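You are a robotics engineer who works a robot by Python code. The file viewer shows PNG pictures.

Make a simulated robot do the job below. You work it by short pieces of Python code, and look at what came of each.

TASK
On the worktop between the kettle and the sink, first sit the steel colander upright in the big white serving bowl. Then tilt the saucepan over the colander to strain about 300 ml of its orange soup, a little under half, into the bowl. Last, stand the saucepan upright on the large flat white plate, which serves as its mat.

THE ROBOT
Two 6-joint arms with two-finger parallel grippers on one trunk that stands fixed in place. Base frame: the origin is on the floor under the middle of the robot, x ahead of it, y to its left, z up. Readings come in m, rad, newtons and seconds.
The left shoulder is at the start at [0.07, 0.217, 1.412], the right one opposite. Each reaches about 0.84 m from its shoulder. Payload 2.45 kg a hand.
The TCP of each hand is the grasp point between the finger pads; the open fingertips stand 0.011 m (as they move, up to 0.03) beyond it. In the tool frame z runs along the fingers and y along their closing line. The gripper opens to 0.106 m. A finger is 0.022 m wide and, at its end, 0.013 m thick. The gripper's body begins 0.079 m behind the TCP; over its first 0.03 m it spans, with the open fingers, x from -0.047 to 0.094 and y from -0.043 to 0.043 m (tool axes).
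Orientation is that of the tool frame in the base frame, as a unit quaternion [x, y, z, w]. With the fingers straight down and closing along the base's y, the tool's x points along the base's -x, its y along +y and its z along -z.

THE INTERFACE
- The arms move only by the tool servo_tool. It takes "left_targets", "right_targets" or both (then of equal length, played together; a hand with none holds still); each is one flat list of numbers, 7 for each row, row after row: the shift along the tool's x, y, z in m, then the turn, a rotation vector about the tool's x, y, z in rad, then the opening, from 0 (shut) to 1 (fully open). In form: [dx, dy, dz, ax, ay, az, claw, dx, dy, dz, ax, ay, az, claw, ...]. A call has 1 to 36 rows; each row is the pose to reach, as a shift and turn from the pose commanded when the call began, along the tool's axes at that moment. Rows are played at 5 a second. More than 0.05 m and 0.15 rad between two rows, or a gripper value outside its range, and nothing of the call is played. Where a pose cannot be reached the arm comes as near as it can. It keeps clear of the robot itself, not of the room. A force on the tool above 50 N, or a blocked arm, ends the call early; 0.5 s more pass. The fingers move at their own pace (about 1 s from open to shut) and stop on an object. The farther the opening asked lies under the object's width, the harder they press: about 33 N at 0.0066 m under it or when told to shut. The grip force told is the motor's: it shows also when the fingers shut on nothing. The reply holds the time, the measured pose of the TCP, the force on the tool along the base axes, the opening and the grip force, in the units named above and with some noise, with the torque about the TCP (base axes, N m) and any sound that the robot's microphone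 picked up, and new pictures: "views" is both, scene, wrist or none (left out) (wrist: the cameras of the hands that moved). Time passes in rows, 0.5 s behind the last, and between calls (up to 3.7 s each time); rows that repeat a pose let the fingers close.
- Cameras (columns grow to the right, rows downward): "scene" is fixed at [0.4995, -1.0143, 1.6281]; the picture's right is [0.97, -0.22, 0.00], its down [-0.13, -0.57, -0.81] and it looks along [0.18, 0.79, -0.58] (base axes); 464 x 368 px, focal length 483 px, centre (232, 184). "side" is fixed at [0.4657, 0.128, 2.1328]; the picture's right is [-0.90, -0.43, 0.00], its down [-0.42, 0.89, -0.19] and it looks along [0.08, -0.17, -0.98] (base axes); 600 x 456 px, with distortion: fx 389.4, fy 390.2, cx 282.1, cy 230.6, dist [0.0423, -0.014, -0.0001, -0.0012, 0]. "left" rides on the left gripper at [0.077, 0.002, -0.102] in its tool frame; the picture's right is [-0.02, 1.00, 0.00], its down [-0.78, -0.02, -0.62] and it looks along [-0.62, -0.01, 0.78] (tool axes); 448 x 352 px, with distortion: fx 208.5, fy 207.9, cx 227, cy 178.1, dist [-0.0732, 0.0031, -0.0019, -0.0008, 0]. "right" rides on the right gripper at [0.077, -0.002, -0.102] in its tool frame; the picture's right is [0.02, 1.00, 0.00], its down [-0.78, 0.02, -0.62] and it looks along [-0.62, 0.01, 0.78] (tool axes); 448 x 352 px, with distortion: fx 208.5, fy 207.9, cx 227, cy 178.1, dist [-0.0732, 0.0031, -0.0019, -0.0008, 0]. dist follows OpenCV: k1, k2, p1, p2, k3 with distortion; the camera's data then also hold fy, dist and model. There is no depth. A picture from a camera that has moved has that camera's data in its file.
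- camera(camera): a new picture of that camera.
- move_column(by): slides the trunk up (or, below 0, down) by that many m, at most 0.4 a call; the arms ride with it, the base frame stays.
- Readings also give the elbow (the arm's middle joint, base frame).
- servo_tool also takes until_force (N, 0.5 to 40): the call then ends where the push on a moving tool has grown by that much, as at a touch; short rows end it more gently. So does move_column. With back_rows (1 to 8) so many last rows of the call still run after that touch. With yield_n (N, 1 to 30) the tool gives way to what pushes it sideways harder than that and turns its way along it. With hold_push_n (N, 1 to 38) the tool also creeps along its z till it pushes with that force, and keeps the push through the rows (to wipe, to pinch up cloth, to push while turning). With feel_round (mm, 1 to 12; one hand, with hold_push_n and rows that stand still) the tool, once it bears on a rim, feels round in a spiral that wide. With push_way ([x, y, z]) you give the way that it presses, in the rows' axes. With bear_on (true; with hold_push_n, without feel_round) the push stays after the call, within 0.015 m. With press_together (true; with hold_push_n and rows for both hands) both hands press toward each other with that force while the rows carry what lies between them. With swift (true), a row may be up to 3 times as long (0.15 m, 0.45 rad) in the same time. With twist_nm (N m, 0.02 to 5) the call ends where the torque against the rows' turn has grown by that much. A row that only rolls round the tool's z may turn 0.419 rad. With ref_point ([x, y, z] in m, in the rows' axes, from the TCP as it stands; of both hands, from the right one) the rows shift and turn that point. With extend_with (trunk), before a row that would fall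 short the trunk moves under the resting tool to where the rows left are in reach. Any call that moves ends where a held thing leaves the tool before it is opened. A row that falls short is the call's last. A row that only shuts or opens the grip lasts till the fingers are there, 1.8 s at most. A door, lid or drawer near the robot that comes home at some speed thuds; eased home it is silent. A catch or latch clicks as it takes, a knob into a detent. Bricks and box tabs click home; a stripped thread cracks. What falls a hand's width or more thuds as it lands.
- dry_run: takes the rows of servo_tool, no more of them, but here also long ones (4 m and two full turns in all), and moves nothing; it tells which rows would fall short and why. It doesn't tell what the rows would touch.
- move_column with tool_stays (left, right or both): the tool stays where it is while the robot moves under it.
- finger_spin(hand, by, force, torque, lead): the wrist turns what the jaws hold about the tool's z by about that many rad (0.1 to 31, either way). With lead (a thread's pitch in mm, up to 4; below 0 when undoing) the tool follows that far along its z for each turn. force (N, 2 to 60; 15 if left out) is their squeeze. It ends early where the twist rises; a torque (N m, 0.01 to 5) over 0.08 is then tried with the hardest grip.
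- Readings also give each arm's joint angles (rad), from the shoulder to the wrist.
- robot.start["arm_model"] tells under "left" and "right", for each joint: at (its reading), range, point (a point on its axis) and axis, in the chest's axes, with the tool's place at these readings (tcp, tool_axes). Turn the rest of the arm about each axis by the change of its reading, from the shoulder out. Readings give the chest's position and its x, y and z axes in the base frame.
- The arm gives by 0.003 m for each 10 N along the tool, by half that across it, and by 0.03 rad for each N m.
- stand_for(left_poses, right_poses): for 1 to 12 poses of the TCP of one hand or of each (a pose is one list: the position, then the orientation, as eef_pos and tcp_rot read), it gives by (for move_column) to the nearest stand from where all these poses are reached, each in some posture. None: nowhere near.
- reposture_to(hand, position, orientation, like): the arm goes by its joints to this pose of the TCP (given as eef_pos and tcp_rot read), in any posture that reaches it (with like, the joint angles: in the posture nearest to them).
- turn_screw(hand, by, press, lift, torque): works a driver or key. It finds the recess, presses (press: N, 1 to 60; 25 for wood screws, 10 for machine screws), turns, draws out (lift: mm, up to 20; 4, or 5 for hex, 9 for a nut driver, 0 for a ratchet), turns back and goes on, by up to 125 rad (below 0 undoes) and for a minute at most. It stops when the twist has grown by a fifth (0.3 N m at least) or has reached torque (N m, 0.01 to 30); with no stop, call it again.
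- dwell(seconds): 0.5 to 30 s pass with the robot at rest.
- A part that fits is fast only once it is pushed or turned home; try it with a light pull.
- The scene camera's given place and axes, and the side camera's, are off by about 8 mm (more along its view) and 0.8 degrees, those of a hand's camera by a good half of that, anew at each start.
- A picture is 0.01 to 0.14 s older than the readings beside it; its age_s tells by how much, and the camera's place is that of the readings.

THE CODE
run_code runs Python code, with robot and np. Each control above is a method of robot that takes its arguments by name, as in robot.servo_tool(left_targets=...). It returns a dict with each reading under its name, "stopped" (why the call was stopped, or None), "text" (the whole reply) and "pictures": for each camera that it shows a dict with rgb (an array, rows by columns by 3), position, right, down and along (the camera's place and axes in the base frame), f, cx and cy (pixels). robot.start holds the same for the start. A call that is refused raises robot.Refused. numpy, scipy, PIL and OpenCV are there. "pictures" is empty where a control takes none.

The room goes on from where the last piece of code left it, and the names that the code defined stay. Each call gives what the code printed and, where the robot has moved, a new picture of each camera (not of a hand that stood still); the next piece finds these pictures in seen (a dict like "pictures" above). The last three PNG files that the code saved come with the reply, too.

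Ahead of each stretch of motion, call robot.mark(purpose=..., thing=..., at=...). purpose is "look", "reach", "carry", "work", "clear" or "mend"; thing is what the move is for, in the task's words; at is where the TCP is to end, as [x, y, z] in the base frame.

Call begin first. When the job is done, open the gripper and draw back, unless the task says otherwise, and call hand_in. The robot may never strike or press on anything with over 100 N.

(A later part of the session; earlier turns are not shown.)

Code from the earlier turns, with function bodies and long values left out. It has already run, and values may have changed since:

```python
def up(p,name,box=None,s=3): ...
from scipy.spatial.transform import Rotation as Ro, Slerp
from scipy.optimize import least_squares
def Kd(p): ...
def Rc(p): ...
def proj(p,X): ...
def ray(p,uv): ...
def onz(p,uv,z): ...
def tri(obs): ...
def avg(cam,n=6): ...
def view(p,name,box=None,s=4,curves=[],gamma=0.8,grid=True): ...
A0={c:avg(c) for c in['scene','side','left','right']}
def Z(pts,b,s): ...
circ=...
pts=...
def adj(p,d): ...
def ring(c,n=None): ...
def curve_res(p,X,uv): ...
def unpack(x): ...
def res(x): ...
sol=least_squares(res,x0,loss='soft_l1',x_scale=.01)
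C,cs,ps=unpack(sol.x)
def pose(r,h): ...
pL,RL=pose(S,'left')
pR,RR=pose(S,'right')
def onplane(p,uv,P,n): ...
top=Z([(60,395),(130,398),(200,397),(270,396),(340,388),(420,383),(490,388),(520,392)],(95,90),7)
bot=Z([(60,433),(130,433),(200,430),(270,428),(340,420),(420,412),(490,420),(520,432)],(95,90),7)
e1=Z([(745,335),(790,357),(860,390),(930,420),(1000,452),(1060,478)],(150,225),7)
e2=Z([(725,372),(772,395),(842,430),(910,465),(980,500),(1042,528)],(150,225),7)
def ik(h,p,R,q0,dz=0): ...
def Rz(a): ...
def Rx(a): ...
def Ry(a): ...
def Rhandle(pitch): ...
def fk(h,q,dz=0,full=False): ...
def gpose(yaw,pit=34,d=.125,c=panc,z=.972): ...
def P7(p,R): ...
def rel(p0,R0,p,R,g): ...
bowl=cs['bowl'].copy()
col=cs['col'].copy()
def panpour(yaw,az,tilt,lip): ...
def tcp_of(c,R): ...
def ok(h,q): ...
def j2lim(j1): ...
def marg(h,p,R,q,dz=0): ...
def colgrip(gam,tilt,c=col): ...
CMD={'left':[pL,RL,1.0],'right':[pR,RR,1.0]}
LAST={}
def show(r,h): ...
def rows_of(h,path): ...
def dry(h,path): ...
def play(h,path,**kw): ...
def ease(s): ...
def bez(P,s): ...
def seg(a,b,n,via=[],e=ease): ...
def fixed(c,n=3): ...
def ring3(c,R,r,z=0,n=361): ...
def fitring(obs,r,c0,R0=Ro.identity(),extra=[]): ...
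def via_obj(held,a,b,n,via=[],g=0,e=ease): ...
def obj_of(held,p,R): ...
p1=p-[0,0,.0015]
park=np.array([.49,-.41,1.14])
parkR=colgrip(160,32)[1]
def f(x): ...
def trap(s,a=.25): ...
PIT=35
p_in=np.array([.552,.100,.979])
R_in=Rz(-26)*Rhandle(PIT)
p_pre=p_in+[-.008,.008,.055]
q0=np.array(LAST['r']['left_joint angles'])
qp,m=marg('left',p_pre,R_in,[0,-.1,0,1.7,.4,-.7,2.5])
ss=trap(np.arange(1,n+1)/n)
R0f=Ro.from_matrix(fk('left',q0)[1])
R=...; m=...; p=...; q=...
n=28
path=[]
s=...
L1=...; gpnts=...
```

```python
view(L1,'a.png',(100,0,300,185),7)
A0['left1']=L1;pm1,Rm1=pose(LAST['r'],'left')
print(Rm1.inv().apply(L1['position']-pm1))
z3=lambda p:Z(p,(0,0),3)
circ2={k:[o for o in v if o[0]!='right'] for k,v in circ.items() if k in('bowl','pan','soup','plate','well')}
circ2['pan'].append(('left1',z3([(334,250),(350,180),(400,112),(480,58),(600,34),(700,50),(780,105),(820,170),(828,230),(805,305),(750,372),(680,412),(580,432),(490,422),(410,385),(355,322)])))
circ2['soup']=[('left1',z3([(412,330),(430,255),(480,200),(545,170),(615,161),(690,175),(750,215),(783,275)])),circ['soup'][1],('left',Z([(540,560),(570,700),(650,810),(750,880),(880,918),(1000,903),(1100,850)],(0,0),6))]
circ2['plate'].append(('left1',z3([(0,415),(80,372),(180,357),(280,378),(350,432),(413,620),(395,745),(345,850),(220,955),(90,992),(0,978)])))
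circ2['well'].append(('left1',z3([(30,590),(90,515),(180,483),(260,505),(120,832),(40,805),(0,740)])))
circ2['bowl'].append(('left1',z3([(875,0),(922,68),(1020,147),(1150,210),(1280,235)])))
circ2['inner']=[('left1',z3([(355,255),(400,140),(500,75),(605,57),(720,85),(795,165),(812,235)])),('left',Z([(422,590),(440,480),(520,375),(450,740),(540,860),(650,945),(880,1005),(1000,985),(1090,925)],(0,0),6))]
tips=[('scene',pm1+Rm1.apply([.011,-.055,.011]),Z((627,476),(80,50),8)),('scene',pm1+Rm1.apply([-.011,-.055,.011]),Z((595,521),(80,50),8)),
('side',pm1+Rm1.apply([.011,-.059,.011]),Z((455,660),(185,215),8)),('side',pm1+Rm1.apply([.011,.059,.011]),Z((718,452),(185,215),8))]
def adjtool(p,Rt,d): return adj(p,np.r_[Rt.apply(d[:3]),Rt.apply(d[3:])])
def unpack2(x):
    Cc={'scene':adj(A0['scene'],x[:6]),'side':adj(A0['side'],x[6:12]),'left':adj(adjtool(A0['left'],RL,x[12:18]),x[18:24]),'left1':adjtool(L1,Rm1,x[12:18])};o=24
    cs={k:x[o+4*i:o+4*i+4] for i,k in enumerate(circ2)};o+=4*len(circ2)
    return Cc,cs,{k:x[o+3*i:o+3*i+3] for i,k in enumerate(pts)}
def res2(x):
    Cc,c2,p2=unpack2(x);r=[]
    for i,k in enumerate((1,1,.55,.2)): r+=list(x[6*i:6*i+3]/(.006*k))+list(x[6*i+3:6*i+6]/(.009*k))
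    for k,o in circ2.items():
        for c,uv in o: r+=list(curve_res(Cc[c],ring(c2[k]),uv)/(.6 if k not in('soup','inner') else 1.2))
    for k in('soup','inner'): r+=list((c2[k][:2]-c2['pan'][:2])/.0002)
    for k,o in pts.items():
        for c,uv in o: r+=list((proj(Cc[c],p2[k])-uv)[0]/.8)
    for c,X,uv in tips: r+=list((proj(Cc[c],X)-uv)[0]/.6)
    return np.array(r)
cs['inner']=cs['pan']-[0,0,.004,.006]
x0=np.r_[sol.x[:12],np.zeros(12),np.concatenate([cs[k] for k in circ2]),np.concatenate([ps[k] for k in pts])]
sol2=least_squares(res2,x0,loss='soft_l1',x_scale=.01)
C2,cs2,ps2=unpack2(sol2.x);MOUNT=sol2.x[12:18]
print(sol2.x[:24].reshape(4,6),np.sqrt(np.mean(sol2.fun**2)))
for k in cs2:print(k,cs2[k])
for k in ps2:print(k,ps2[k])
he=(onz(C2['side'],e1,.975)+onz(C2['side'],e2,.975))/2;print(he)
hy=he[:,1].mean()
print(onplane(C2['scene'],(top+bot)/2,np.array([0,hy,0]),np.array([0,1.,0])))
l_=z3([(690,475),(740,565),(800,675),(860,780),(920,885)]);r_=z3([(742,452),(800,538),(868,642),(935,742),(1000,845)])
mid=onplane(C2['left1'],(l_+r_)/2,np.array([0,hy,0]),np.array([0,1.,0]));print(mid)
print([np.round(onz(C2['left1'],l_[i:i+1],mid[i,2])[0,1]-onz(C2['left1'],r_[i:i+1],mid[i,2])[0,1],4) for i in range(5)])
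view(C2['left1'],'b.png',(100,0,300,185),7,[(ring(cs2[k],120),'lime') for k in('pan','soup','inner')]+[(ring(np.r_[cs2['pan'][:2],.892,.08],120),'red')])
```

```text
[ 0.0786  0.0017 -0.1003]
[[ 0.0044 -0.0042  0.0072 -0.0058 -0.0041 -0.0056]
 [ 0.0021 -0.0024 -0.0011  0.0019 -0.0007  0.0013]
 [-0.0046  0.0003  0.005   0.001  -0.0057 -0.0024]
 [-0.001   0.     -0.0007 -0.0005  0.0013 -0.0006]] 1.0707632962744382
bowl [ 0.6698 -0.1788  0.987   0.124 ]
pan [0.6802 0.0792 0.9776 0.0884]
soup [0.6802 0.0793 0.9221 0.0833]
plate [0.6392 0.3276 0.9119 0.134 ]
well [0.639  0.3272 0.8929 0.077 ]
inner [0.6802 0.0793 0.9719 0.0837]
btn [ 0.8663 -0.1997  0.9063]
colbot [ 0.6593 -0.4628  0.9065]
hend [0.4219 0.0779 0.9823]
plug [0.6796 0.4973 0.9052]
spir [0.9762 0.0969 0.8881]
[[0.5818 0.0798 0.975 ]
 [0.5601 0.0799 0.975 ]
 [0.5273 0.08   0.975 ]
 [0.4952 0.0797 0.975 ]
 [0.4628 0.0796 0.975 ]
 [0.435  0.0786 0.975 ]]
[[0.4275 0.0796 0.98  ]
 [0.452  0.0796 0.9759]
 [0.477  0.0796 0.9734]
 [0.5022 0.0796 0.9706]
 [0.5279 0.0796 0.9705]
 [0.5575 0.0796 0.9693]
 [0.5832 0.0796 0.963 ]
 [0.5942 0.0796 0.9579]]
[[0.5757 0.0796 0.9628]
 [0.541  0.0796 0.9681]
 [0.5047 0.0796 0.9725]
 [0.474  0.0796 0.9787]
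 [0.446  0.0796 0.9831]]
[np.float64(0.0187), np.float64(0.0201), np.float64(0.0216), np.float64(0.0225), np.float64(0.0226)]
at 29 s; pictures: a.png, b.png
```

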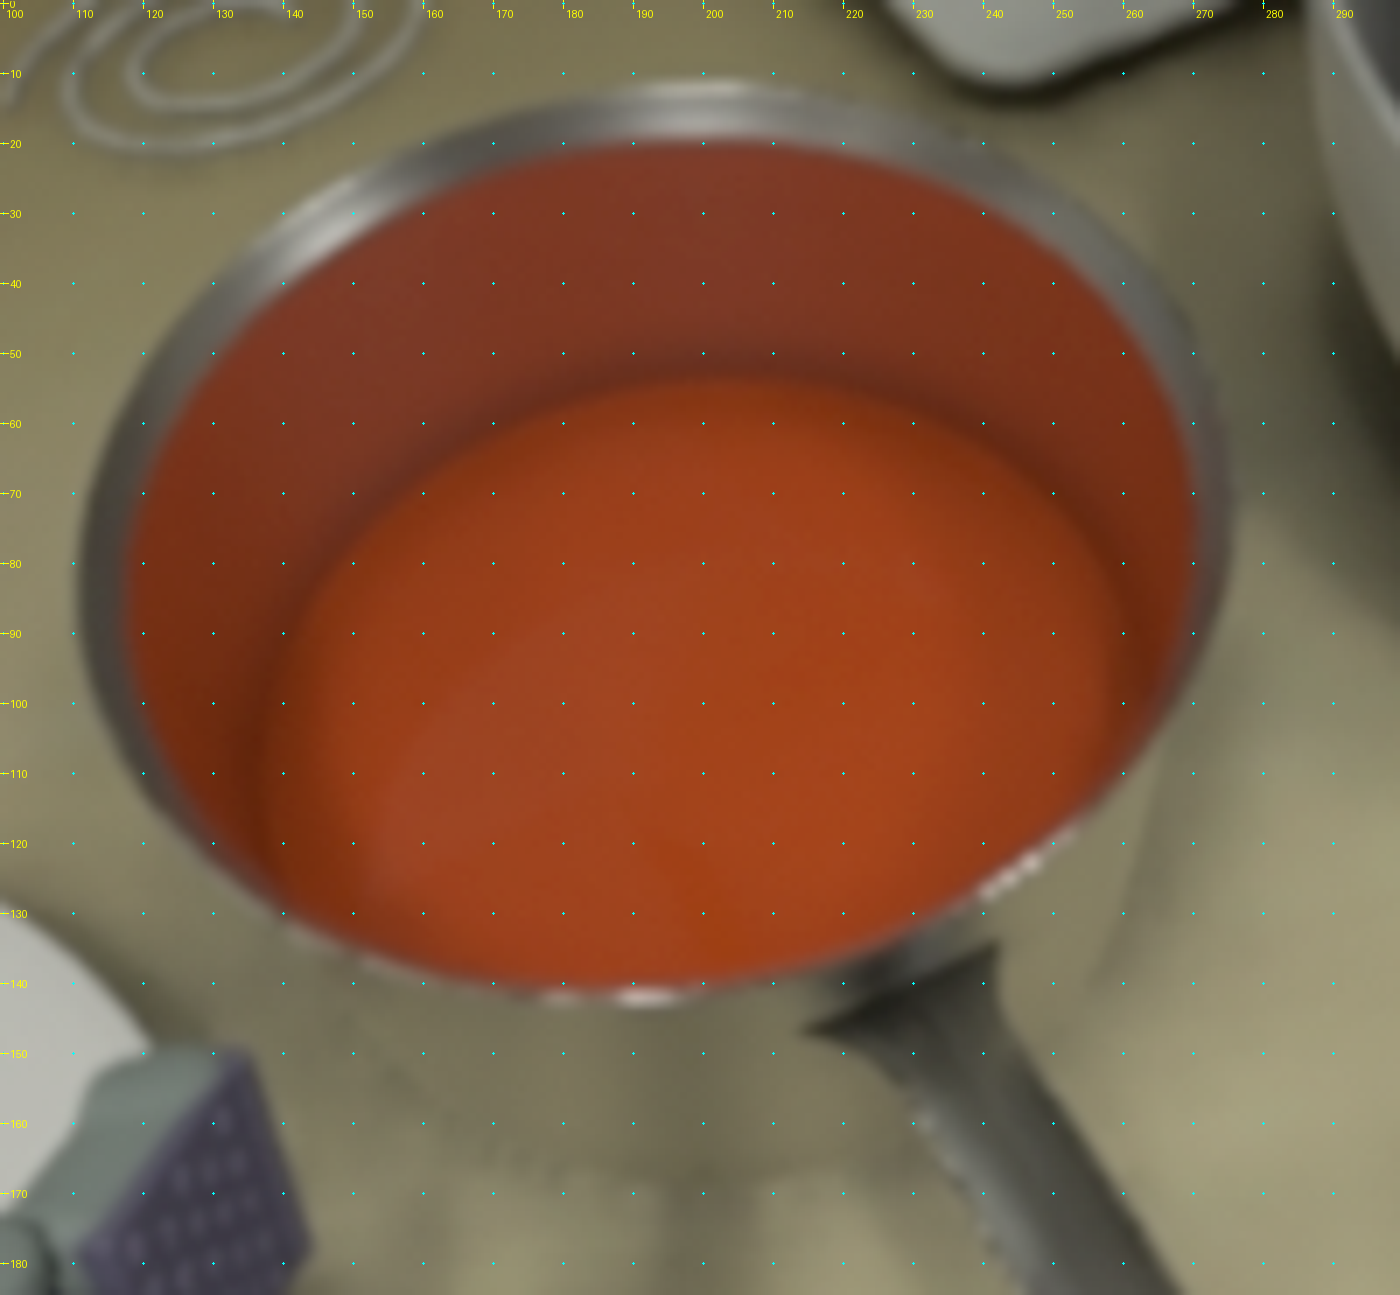

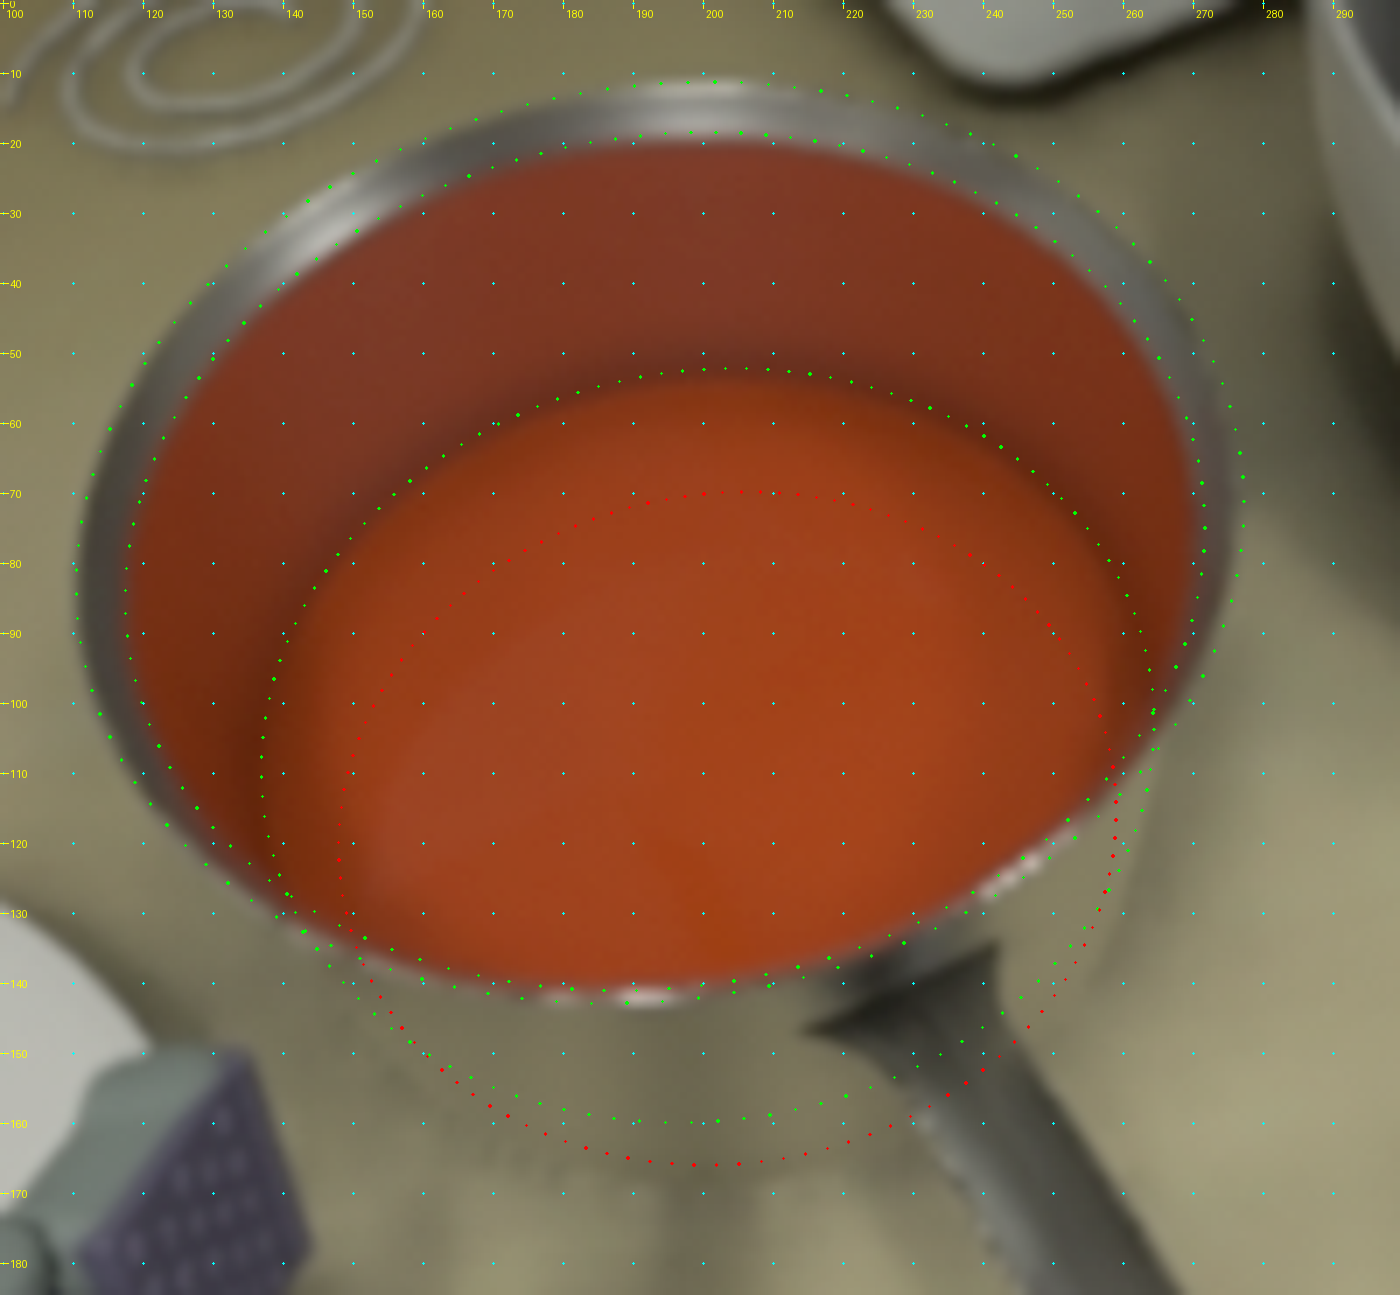

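```python
C['scene'],C['side']=C2['scene'],C2['side']
panc=cs2['pan'][:3].copy();bowl=cs2['bowl'].copy();plate=cs2['well'].copy();RP=.0884
def wl(n=3):
    return adjtool(avg('left',n),pose(LAST['r'],'left')[1],MOUNT)
p_in=np.array([.555,.102,.980])
p_g=np.array([.5600,.1294,.973]);R_g=Rz(-19)*Rhandle(PIT)
s1=seg(CMD['left'],(p_in,R_in,1.0),6)
s2=seg((p_in,R_in,1.0),(p_g,R_g,.26),12,via=[np.array([.559,.122,.980])])
path=s1+s2
if dry('left',path):
    r=play('left',path)
    sc=fixed('scene',3);sd=fixed('side',3);L2=wl(3);pm,Rm=pose(r,'left')
    cur=[(ring(cs2['pan'],120),'lime'),(gpnts(pm,Rm,.014,.028),'red')]
    view(sc,'a.png',(80,50,250,190),8,cur);view(sd,'b.png',(185,215,345,355),8,cur);view(L2,'c.png',None,3,cur)
```

```text
n 18 max step 0.0139 0.016
every row is in reach
t 32.3 stop None eef_pos [0.5574 0.1297 0.9758] ft_force [-3.1 -2.7  6.5] torque [-0.12  0.12  0.03] width 0.0294 grip_force 1.6 joint angles [-0.119 -0.098  0.     1.74   0.337 -0.735  2.608] chest z 1.4119
  > left joints allow a turn about the tool's z of: [5.585, -0.349]
  err [-0.0026  0.0003  0.0028] [-0.0011 -0.0017 -0.0019]
at 32 s; pictures: scene, left, side, a.png, b.png, c.png
```

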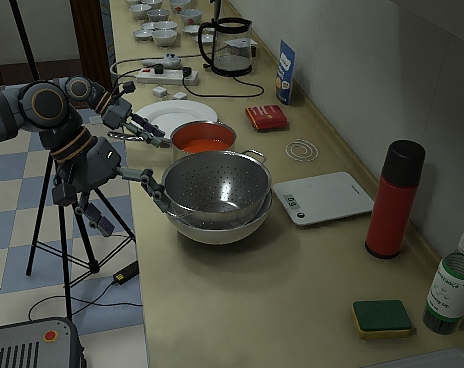

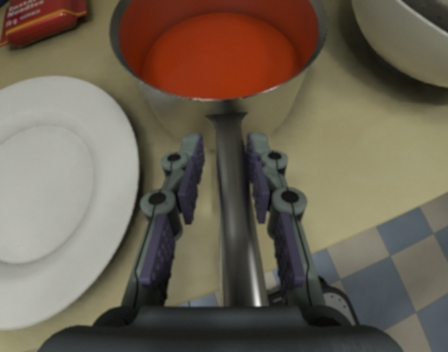

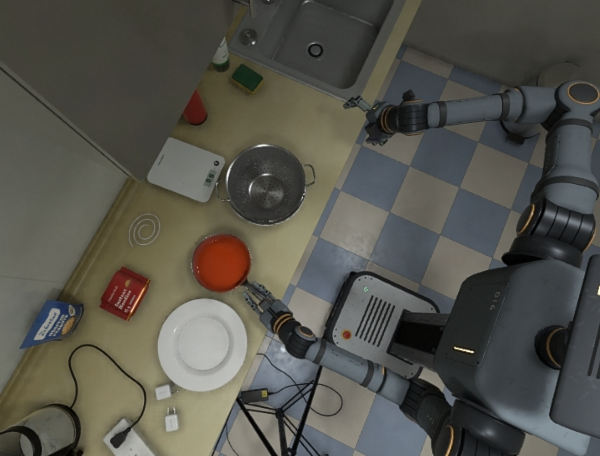

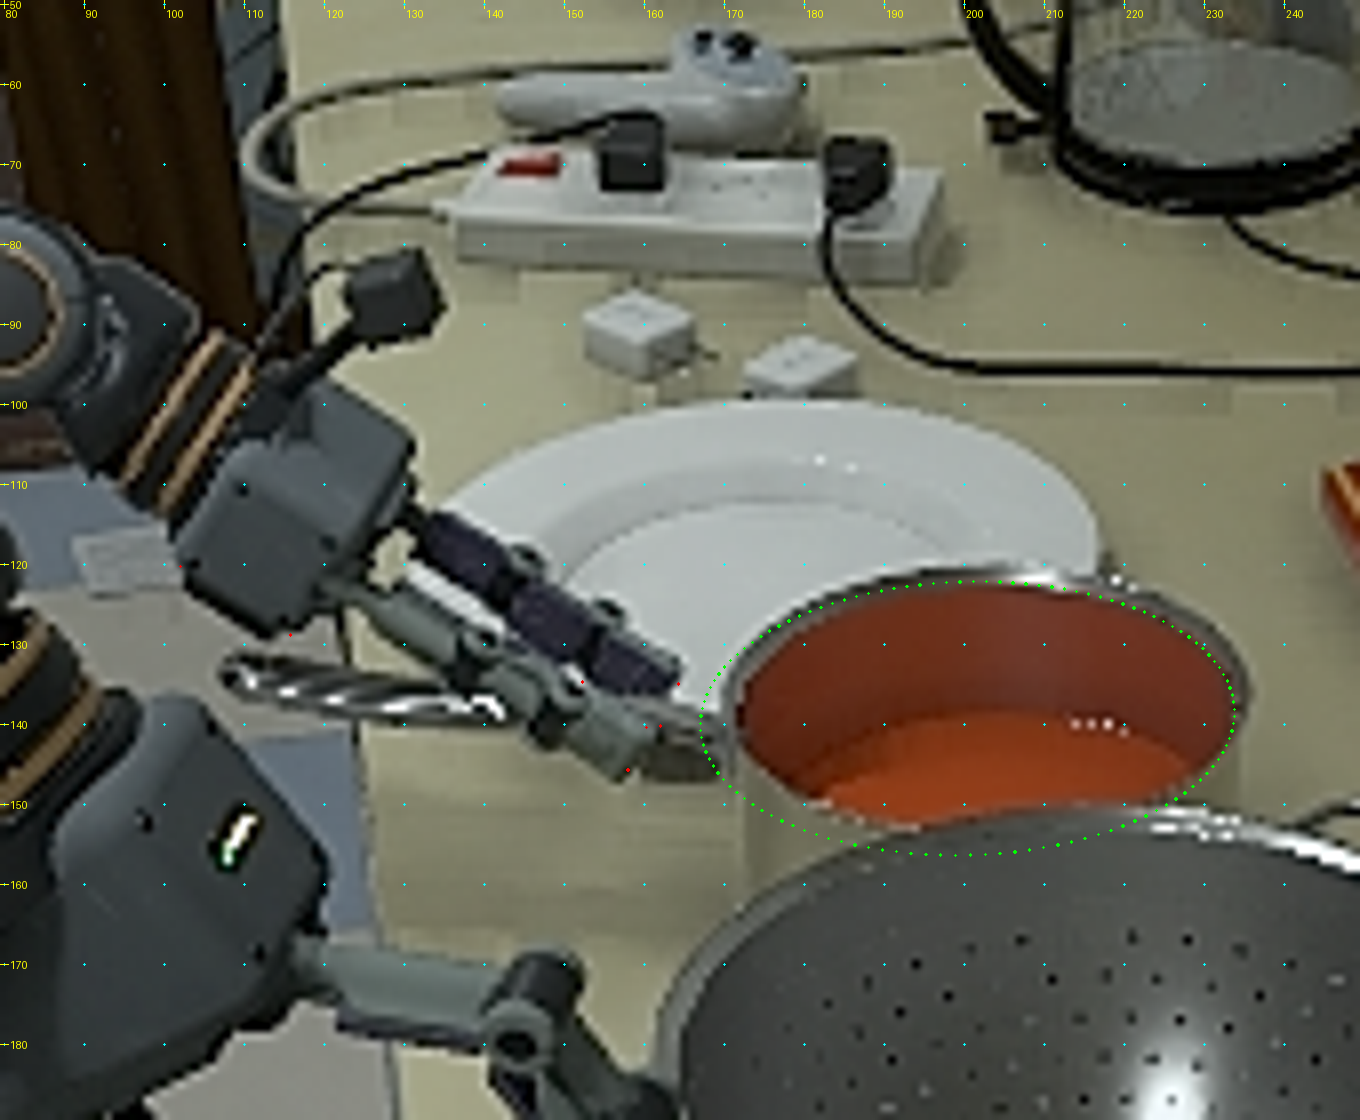

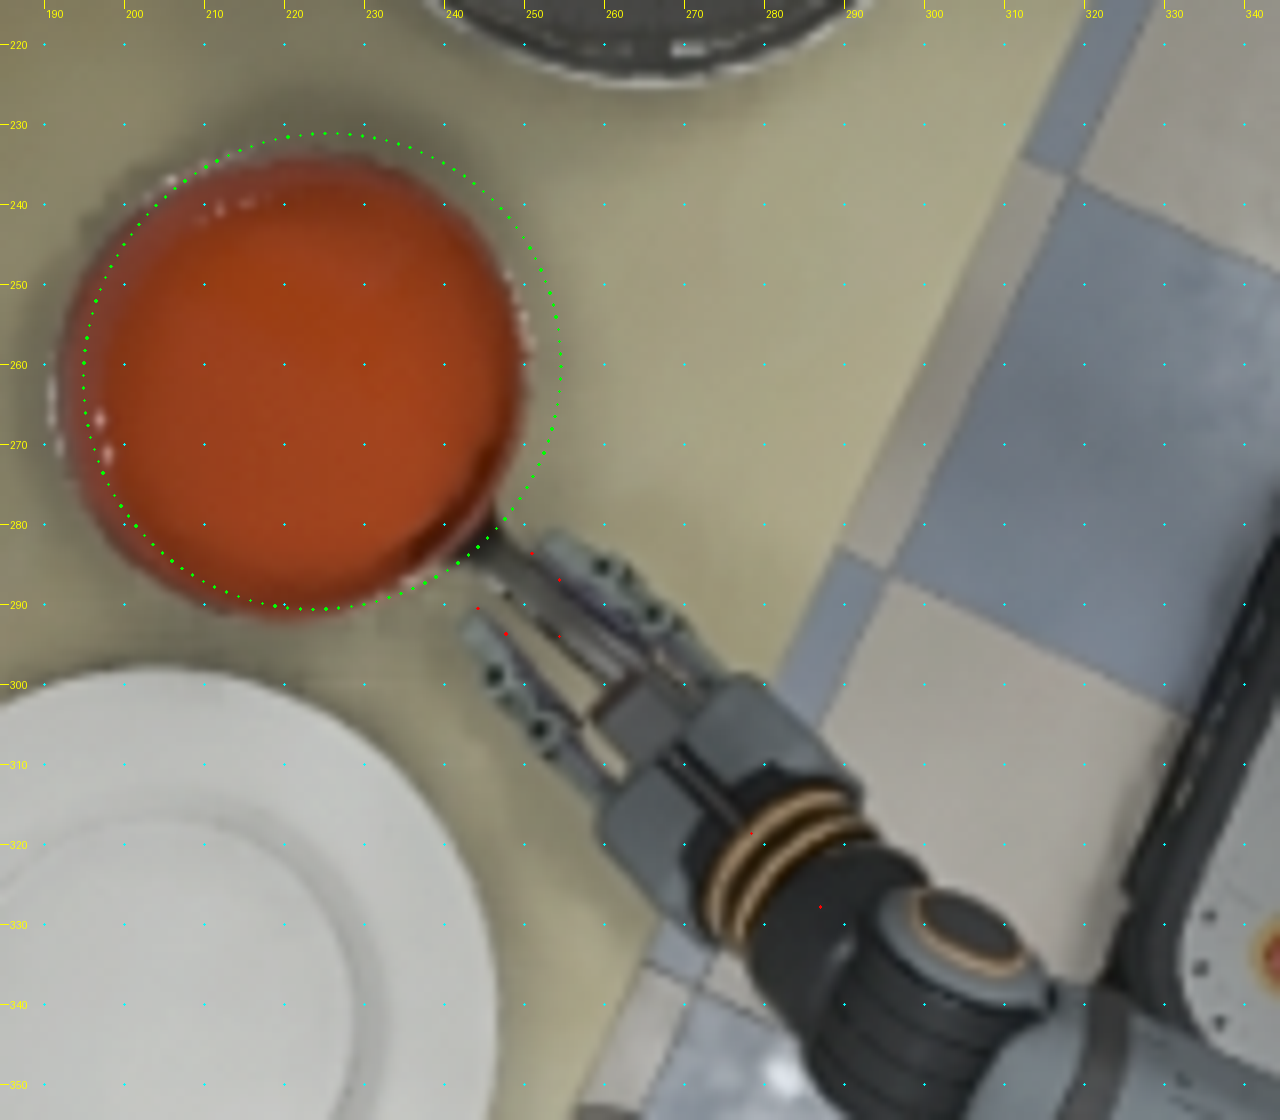

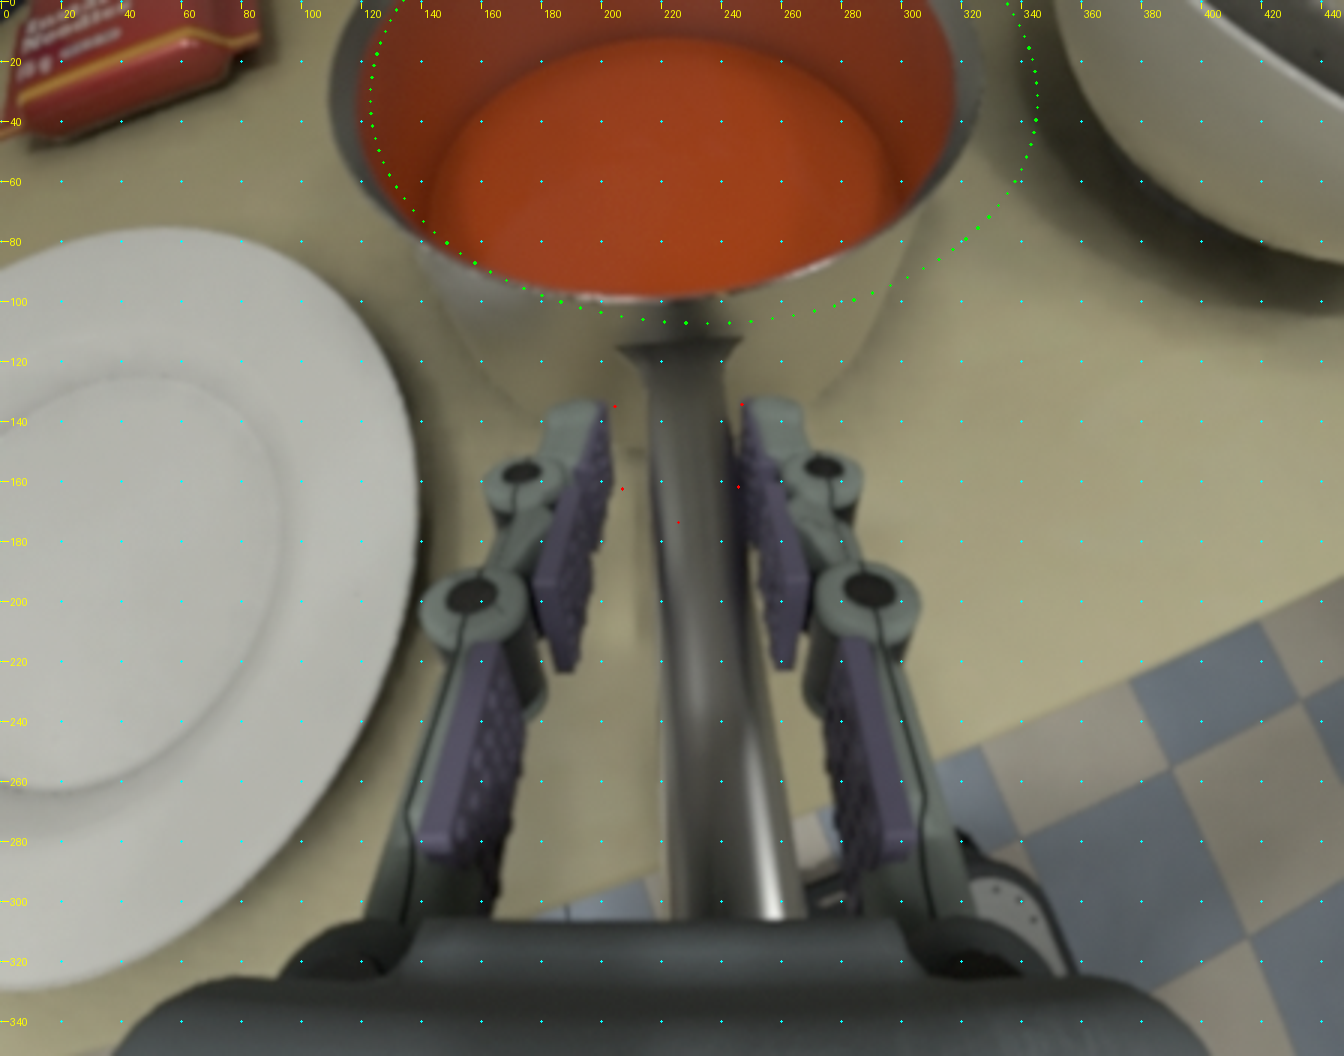

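```python
o1=(L2,z3([(353,3),(333,55),(330,110),(350,175),(400,232),(480,275),(580,299),(660,302),(760,288),(850,255),(920,203),(968,140),(984,75),(972,10)]))
o2=(sd,Z([(52,390),(80,270),(150,195),(290,152),(410,180),(500,270),(528,380),(490,510),(410,585),(290,622),(170,590),(85,510)],(185,215),8))
o3=(sc,Z([(722,700),(760,635),(850,585),(985,563),(1110,578),(1205,622),(1250,690),(1215,765),(760,775),(830,812)],(80,50),8))
fitring([o2,o3],RP,panc)
pc,pRr=fitring([o1,o2,o3],RP,panc)
mid=onz(L2,z3([(680,345),(690,450),(705,600),(722,760),(738,905)]),np.array([.96,.968,.970,.972,.974]));print(mid)
print(np.degrees(np.arctan2(pc[1]-mid[:,1],pc[0]-mid[:,0])), Rz(19).apply(pm-pc))
for yaw in(-15.5,-17,-18):
    p,R=gpose(yaw,PIT,.128,pc,.972);print(p,marg('left',p,R,qp),marg('left',p+[0,0,.03],R,qp)[1])
```

```text
c [0.6886 0.089  0.9778] n [ 0.0049 -0.0086  1.    ] rms 0.2820174424085865
c [0.6898 0.0899 0.9778] n [-0.0006  0.0042  1.    ] rms 0.44553811388573744
[[0.605  0.1128 0.96  ]
 [0.5744 0.1212 0.968 ]
 [0.5421 0.1297 0.97  ]
 [0.5127 0.1373 0.972 ]
 [0.4891 0.1432 0.974 ]]
[-15.1015 -15.1916 -15.0986 -14.9768 -14.872 ] [-0.1381 -0.0055 -0.002 ]
[0.5665 0.1241 0.972 ] (array([-0.1086, -0.1533,  0.    ,  1.7154,  0.2226, -0.7012,  2.6783]), np.float64(0.006693734195224621)) -0.011729360678010337
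[0.5674 0.1273 0.972 ] (array([-0.1008, -0.125 ,  0.    ,  1.711 ,  0.273 , -0.713 ,  2.6498]), np.float64(0.035013333247181644)) 0.020115486804096527
[0.5681 0.1295 0.972 ] (array([-0.0953, -0.1063,  0.    ,  1.7073,  0.3064, -0.7207,  2.6309]), np.float64(0.05365163472834088)) 0.0410497835875409
at 32 s; pictures: none, as the robot has not moved
```

```python
p0=CMD['left'][0]
p_g=np.array([.5672,.1245,.972]);R_g=Rz(-16.7)*Rhandle(PIT)
side_=p0+Rz(-17).apply([0,-.005,.001])
path=[(side_,Rz(-18)*Rhandle(PIT),.3),(side_*.7+p_g*.3,Rz(-17)*Rhandle(PIT),.3),(p_g,R_g,.3),(p_g,R_g,.3),(p_g,R_g,0),(p_g,R_g,0)]
if dry('left',path):
    r=play('left',path)
    sc=fixed('scene',3);sd=fixed('side',3);L3=wl(3);pm,Rm=pose(r,'left')
    cur=[(ring3(pc,pRr,RP,0,120),'lime'),(gpnts(pm,Rm,.009,.028),'red')]
    view(sc,'a.png',(80,50,250,190),8,cur);view(L3,'c.png',None,3,cur)
```

```text
n 6 max step 0.0062 0.017
every row is in reach
t 34.3 stop None eef_pos [0.5641 0.1265 0.9724] ft_force [-0.9 -0.3 -0.1] torque [-0.03  0.03 -0.02] width 0.0207 grip_force 32.6 joint angles [-0.101 -0.136  0.     1.71   0.257 -0.71   2.658] chest z 1.4117
  > left joints allow a turn about the tool's z of: [5.585, -0.349]
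  err [-0.0031  0.002   0.0004] [ 0.0009  0.0045 -0.0002]
at 34 s; pictures: scene, left, side, a.png, c.png
```

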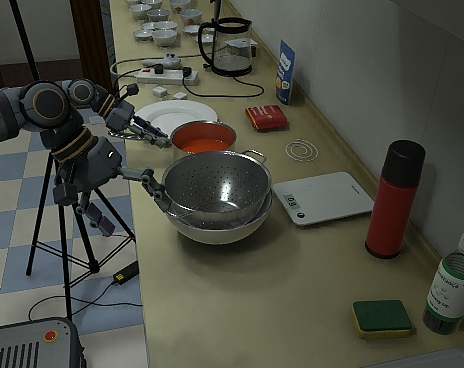

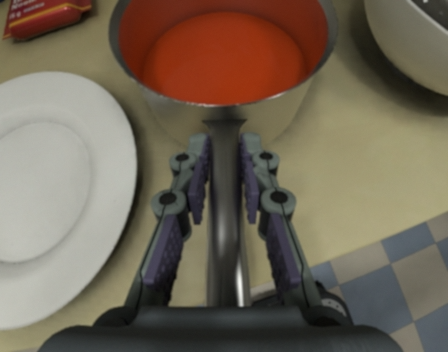

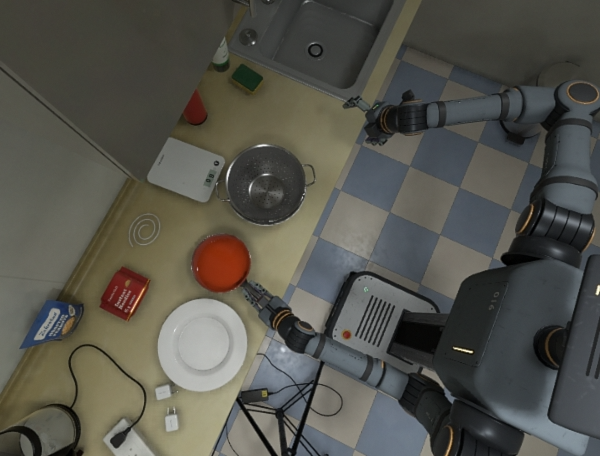

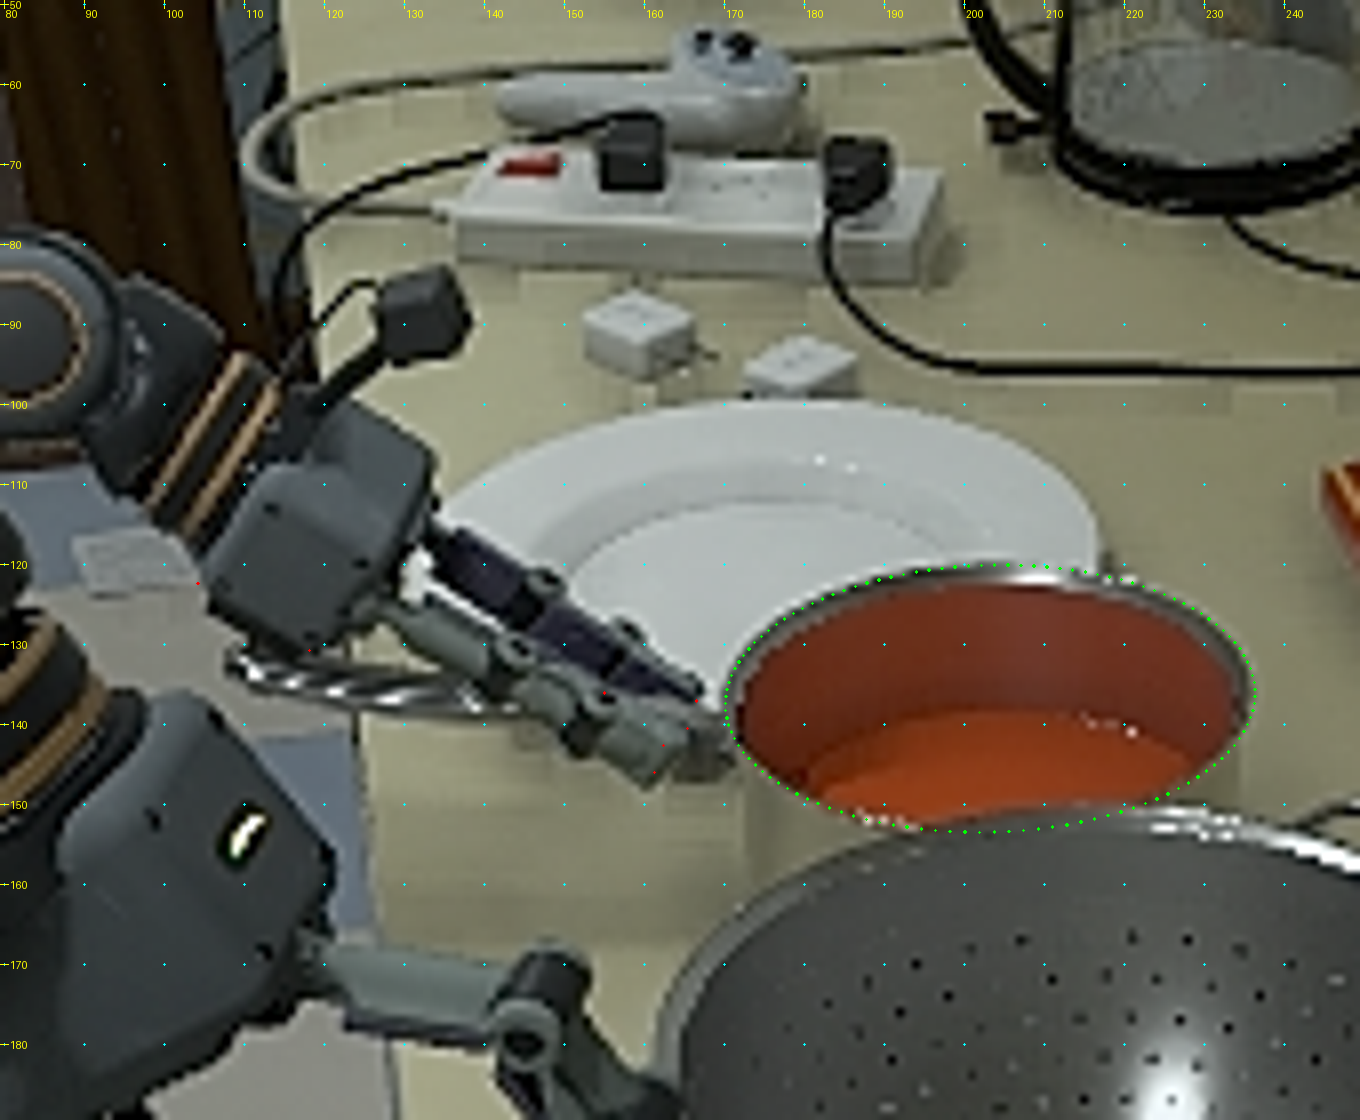

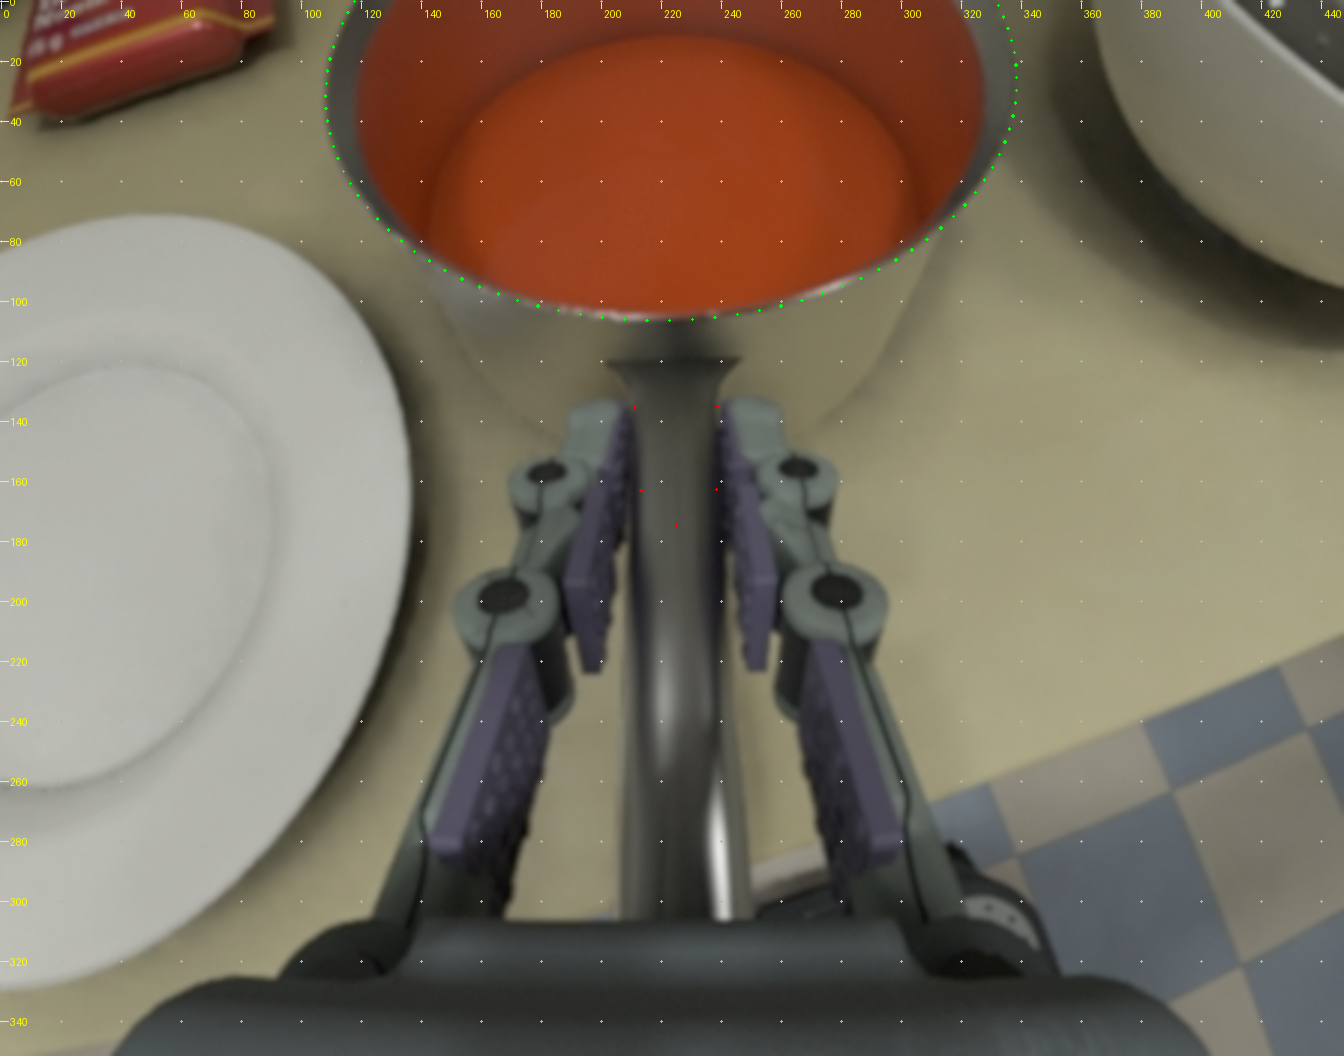

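```python
o1=(L3,z3([(355,3),(330,55),(326,110),(345,180),(400,243),(480,290),(580,316),(660,322),(760,314),(850,287),(930,237),(990,165),(1013,80),(1000,10)]))
pc,pRr=fitring([o1,o2,o3],RP,pc)
pR0=Rz(-16.3)
heldP=(pR0.inv().apply(pm-pc),pR0.inv()*Rm);print(heldP[0])
a=obj_of(heldP,*CMD['left'][:2])
b=(a[0]+[0,0,.04],Rz(-21)*Ry(-3))
path=[]
for s in ease(np.arange(1,9)/8):
    Rr=Rz(-16.3-4.7*s**2)*Ry(-3*min(1,2*s))*Ro.from_rotvec((pR0.inv()*a[1]).as_rotvec()*(1-s));c_=a[0]+[0,0,.04*s]
    path.append((c_+Rr.apply(heldP[0]),Rr*heldP[1],0))
path+=[path[-1]]*4
if dry('left',path):
    robot.mark(purpose='carry',thing='saucepan',at=[.73,0.0,1.14])
    r=play('left',path)
    sc=fixed('scene',3);sd=fixed('side',3);L4=wl(3);pm,Rm=pose(r,'left')
    c_,R_=obj_of(heldP,pm,Rm);print(c_,R_.apply([0,0,1]))
    cur=[(ring3(c_,R_,RP,0,120),'lime'),(gpnts(pm,Rm,.009,.028),'red')]
    view(sc,'a.png',(80,50,250,190),8,cur);view(L4,'c.png',None,3,cur)
```

```text
c [0.6895 0.0903 0.9774] n [0.0016 0.0019 1.    ] rms 0.4567739577035826
[-0.1305 -0.0005 -0.005 ]
n 12 max step 0.0081 0.023
every row is in reach
t 37.9 stop None eef_pos [0.5681 0.1366 1.0049] ft_force [ -0.5   0.1 -13.3] torque [0.56 1.41 0.01] width 0.0207 grip_force 33.0 joint angles [-0.099 -0.054  0.     1.794  0.407 -0.782  2.588] chest z 1.4117
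  > left joints allow a turn about the tool's z of: [5.585, -0.349]
  err [-0.0029  0.0021 -0.0009] [0.0032 0.0097 0.0045]
[0.69   0.0909 1.0153] [-0.0392  0.0153  0.9991]
at 38 s; pictures: scene, left, side, a.png, c.png
```

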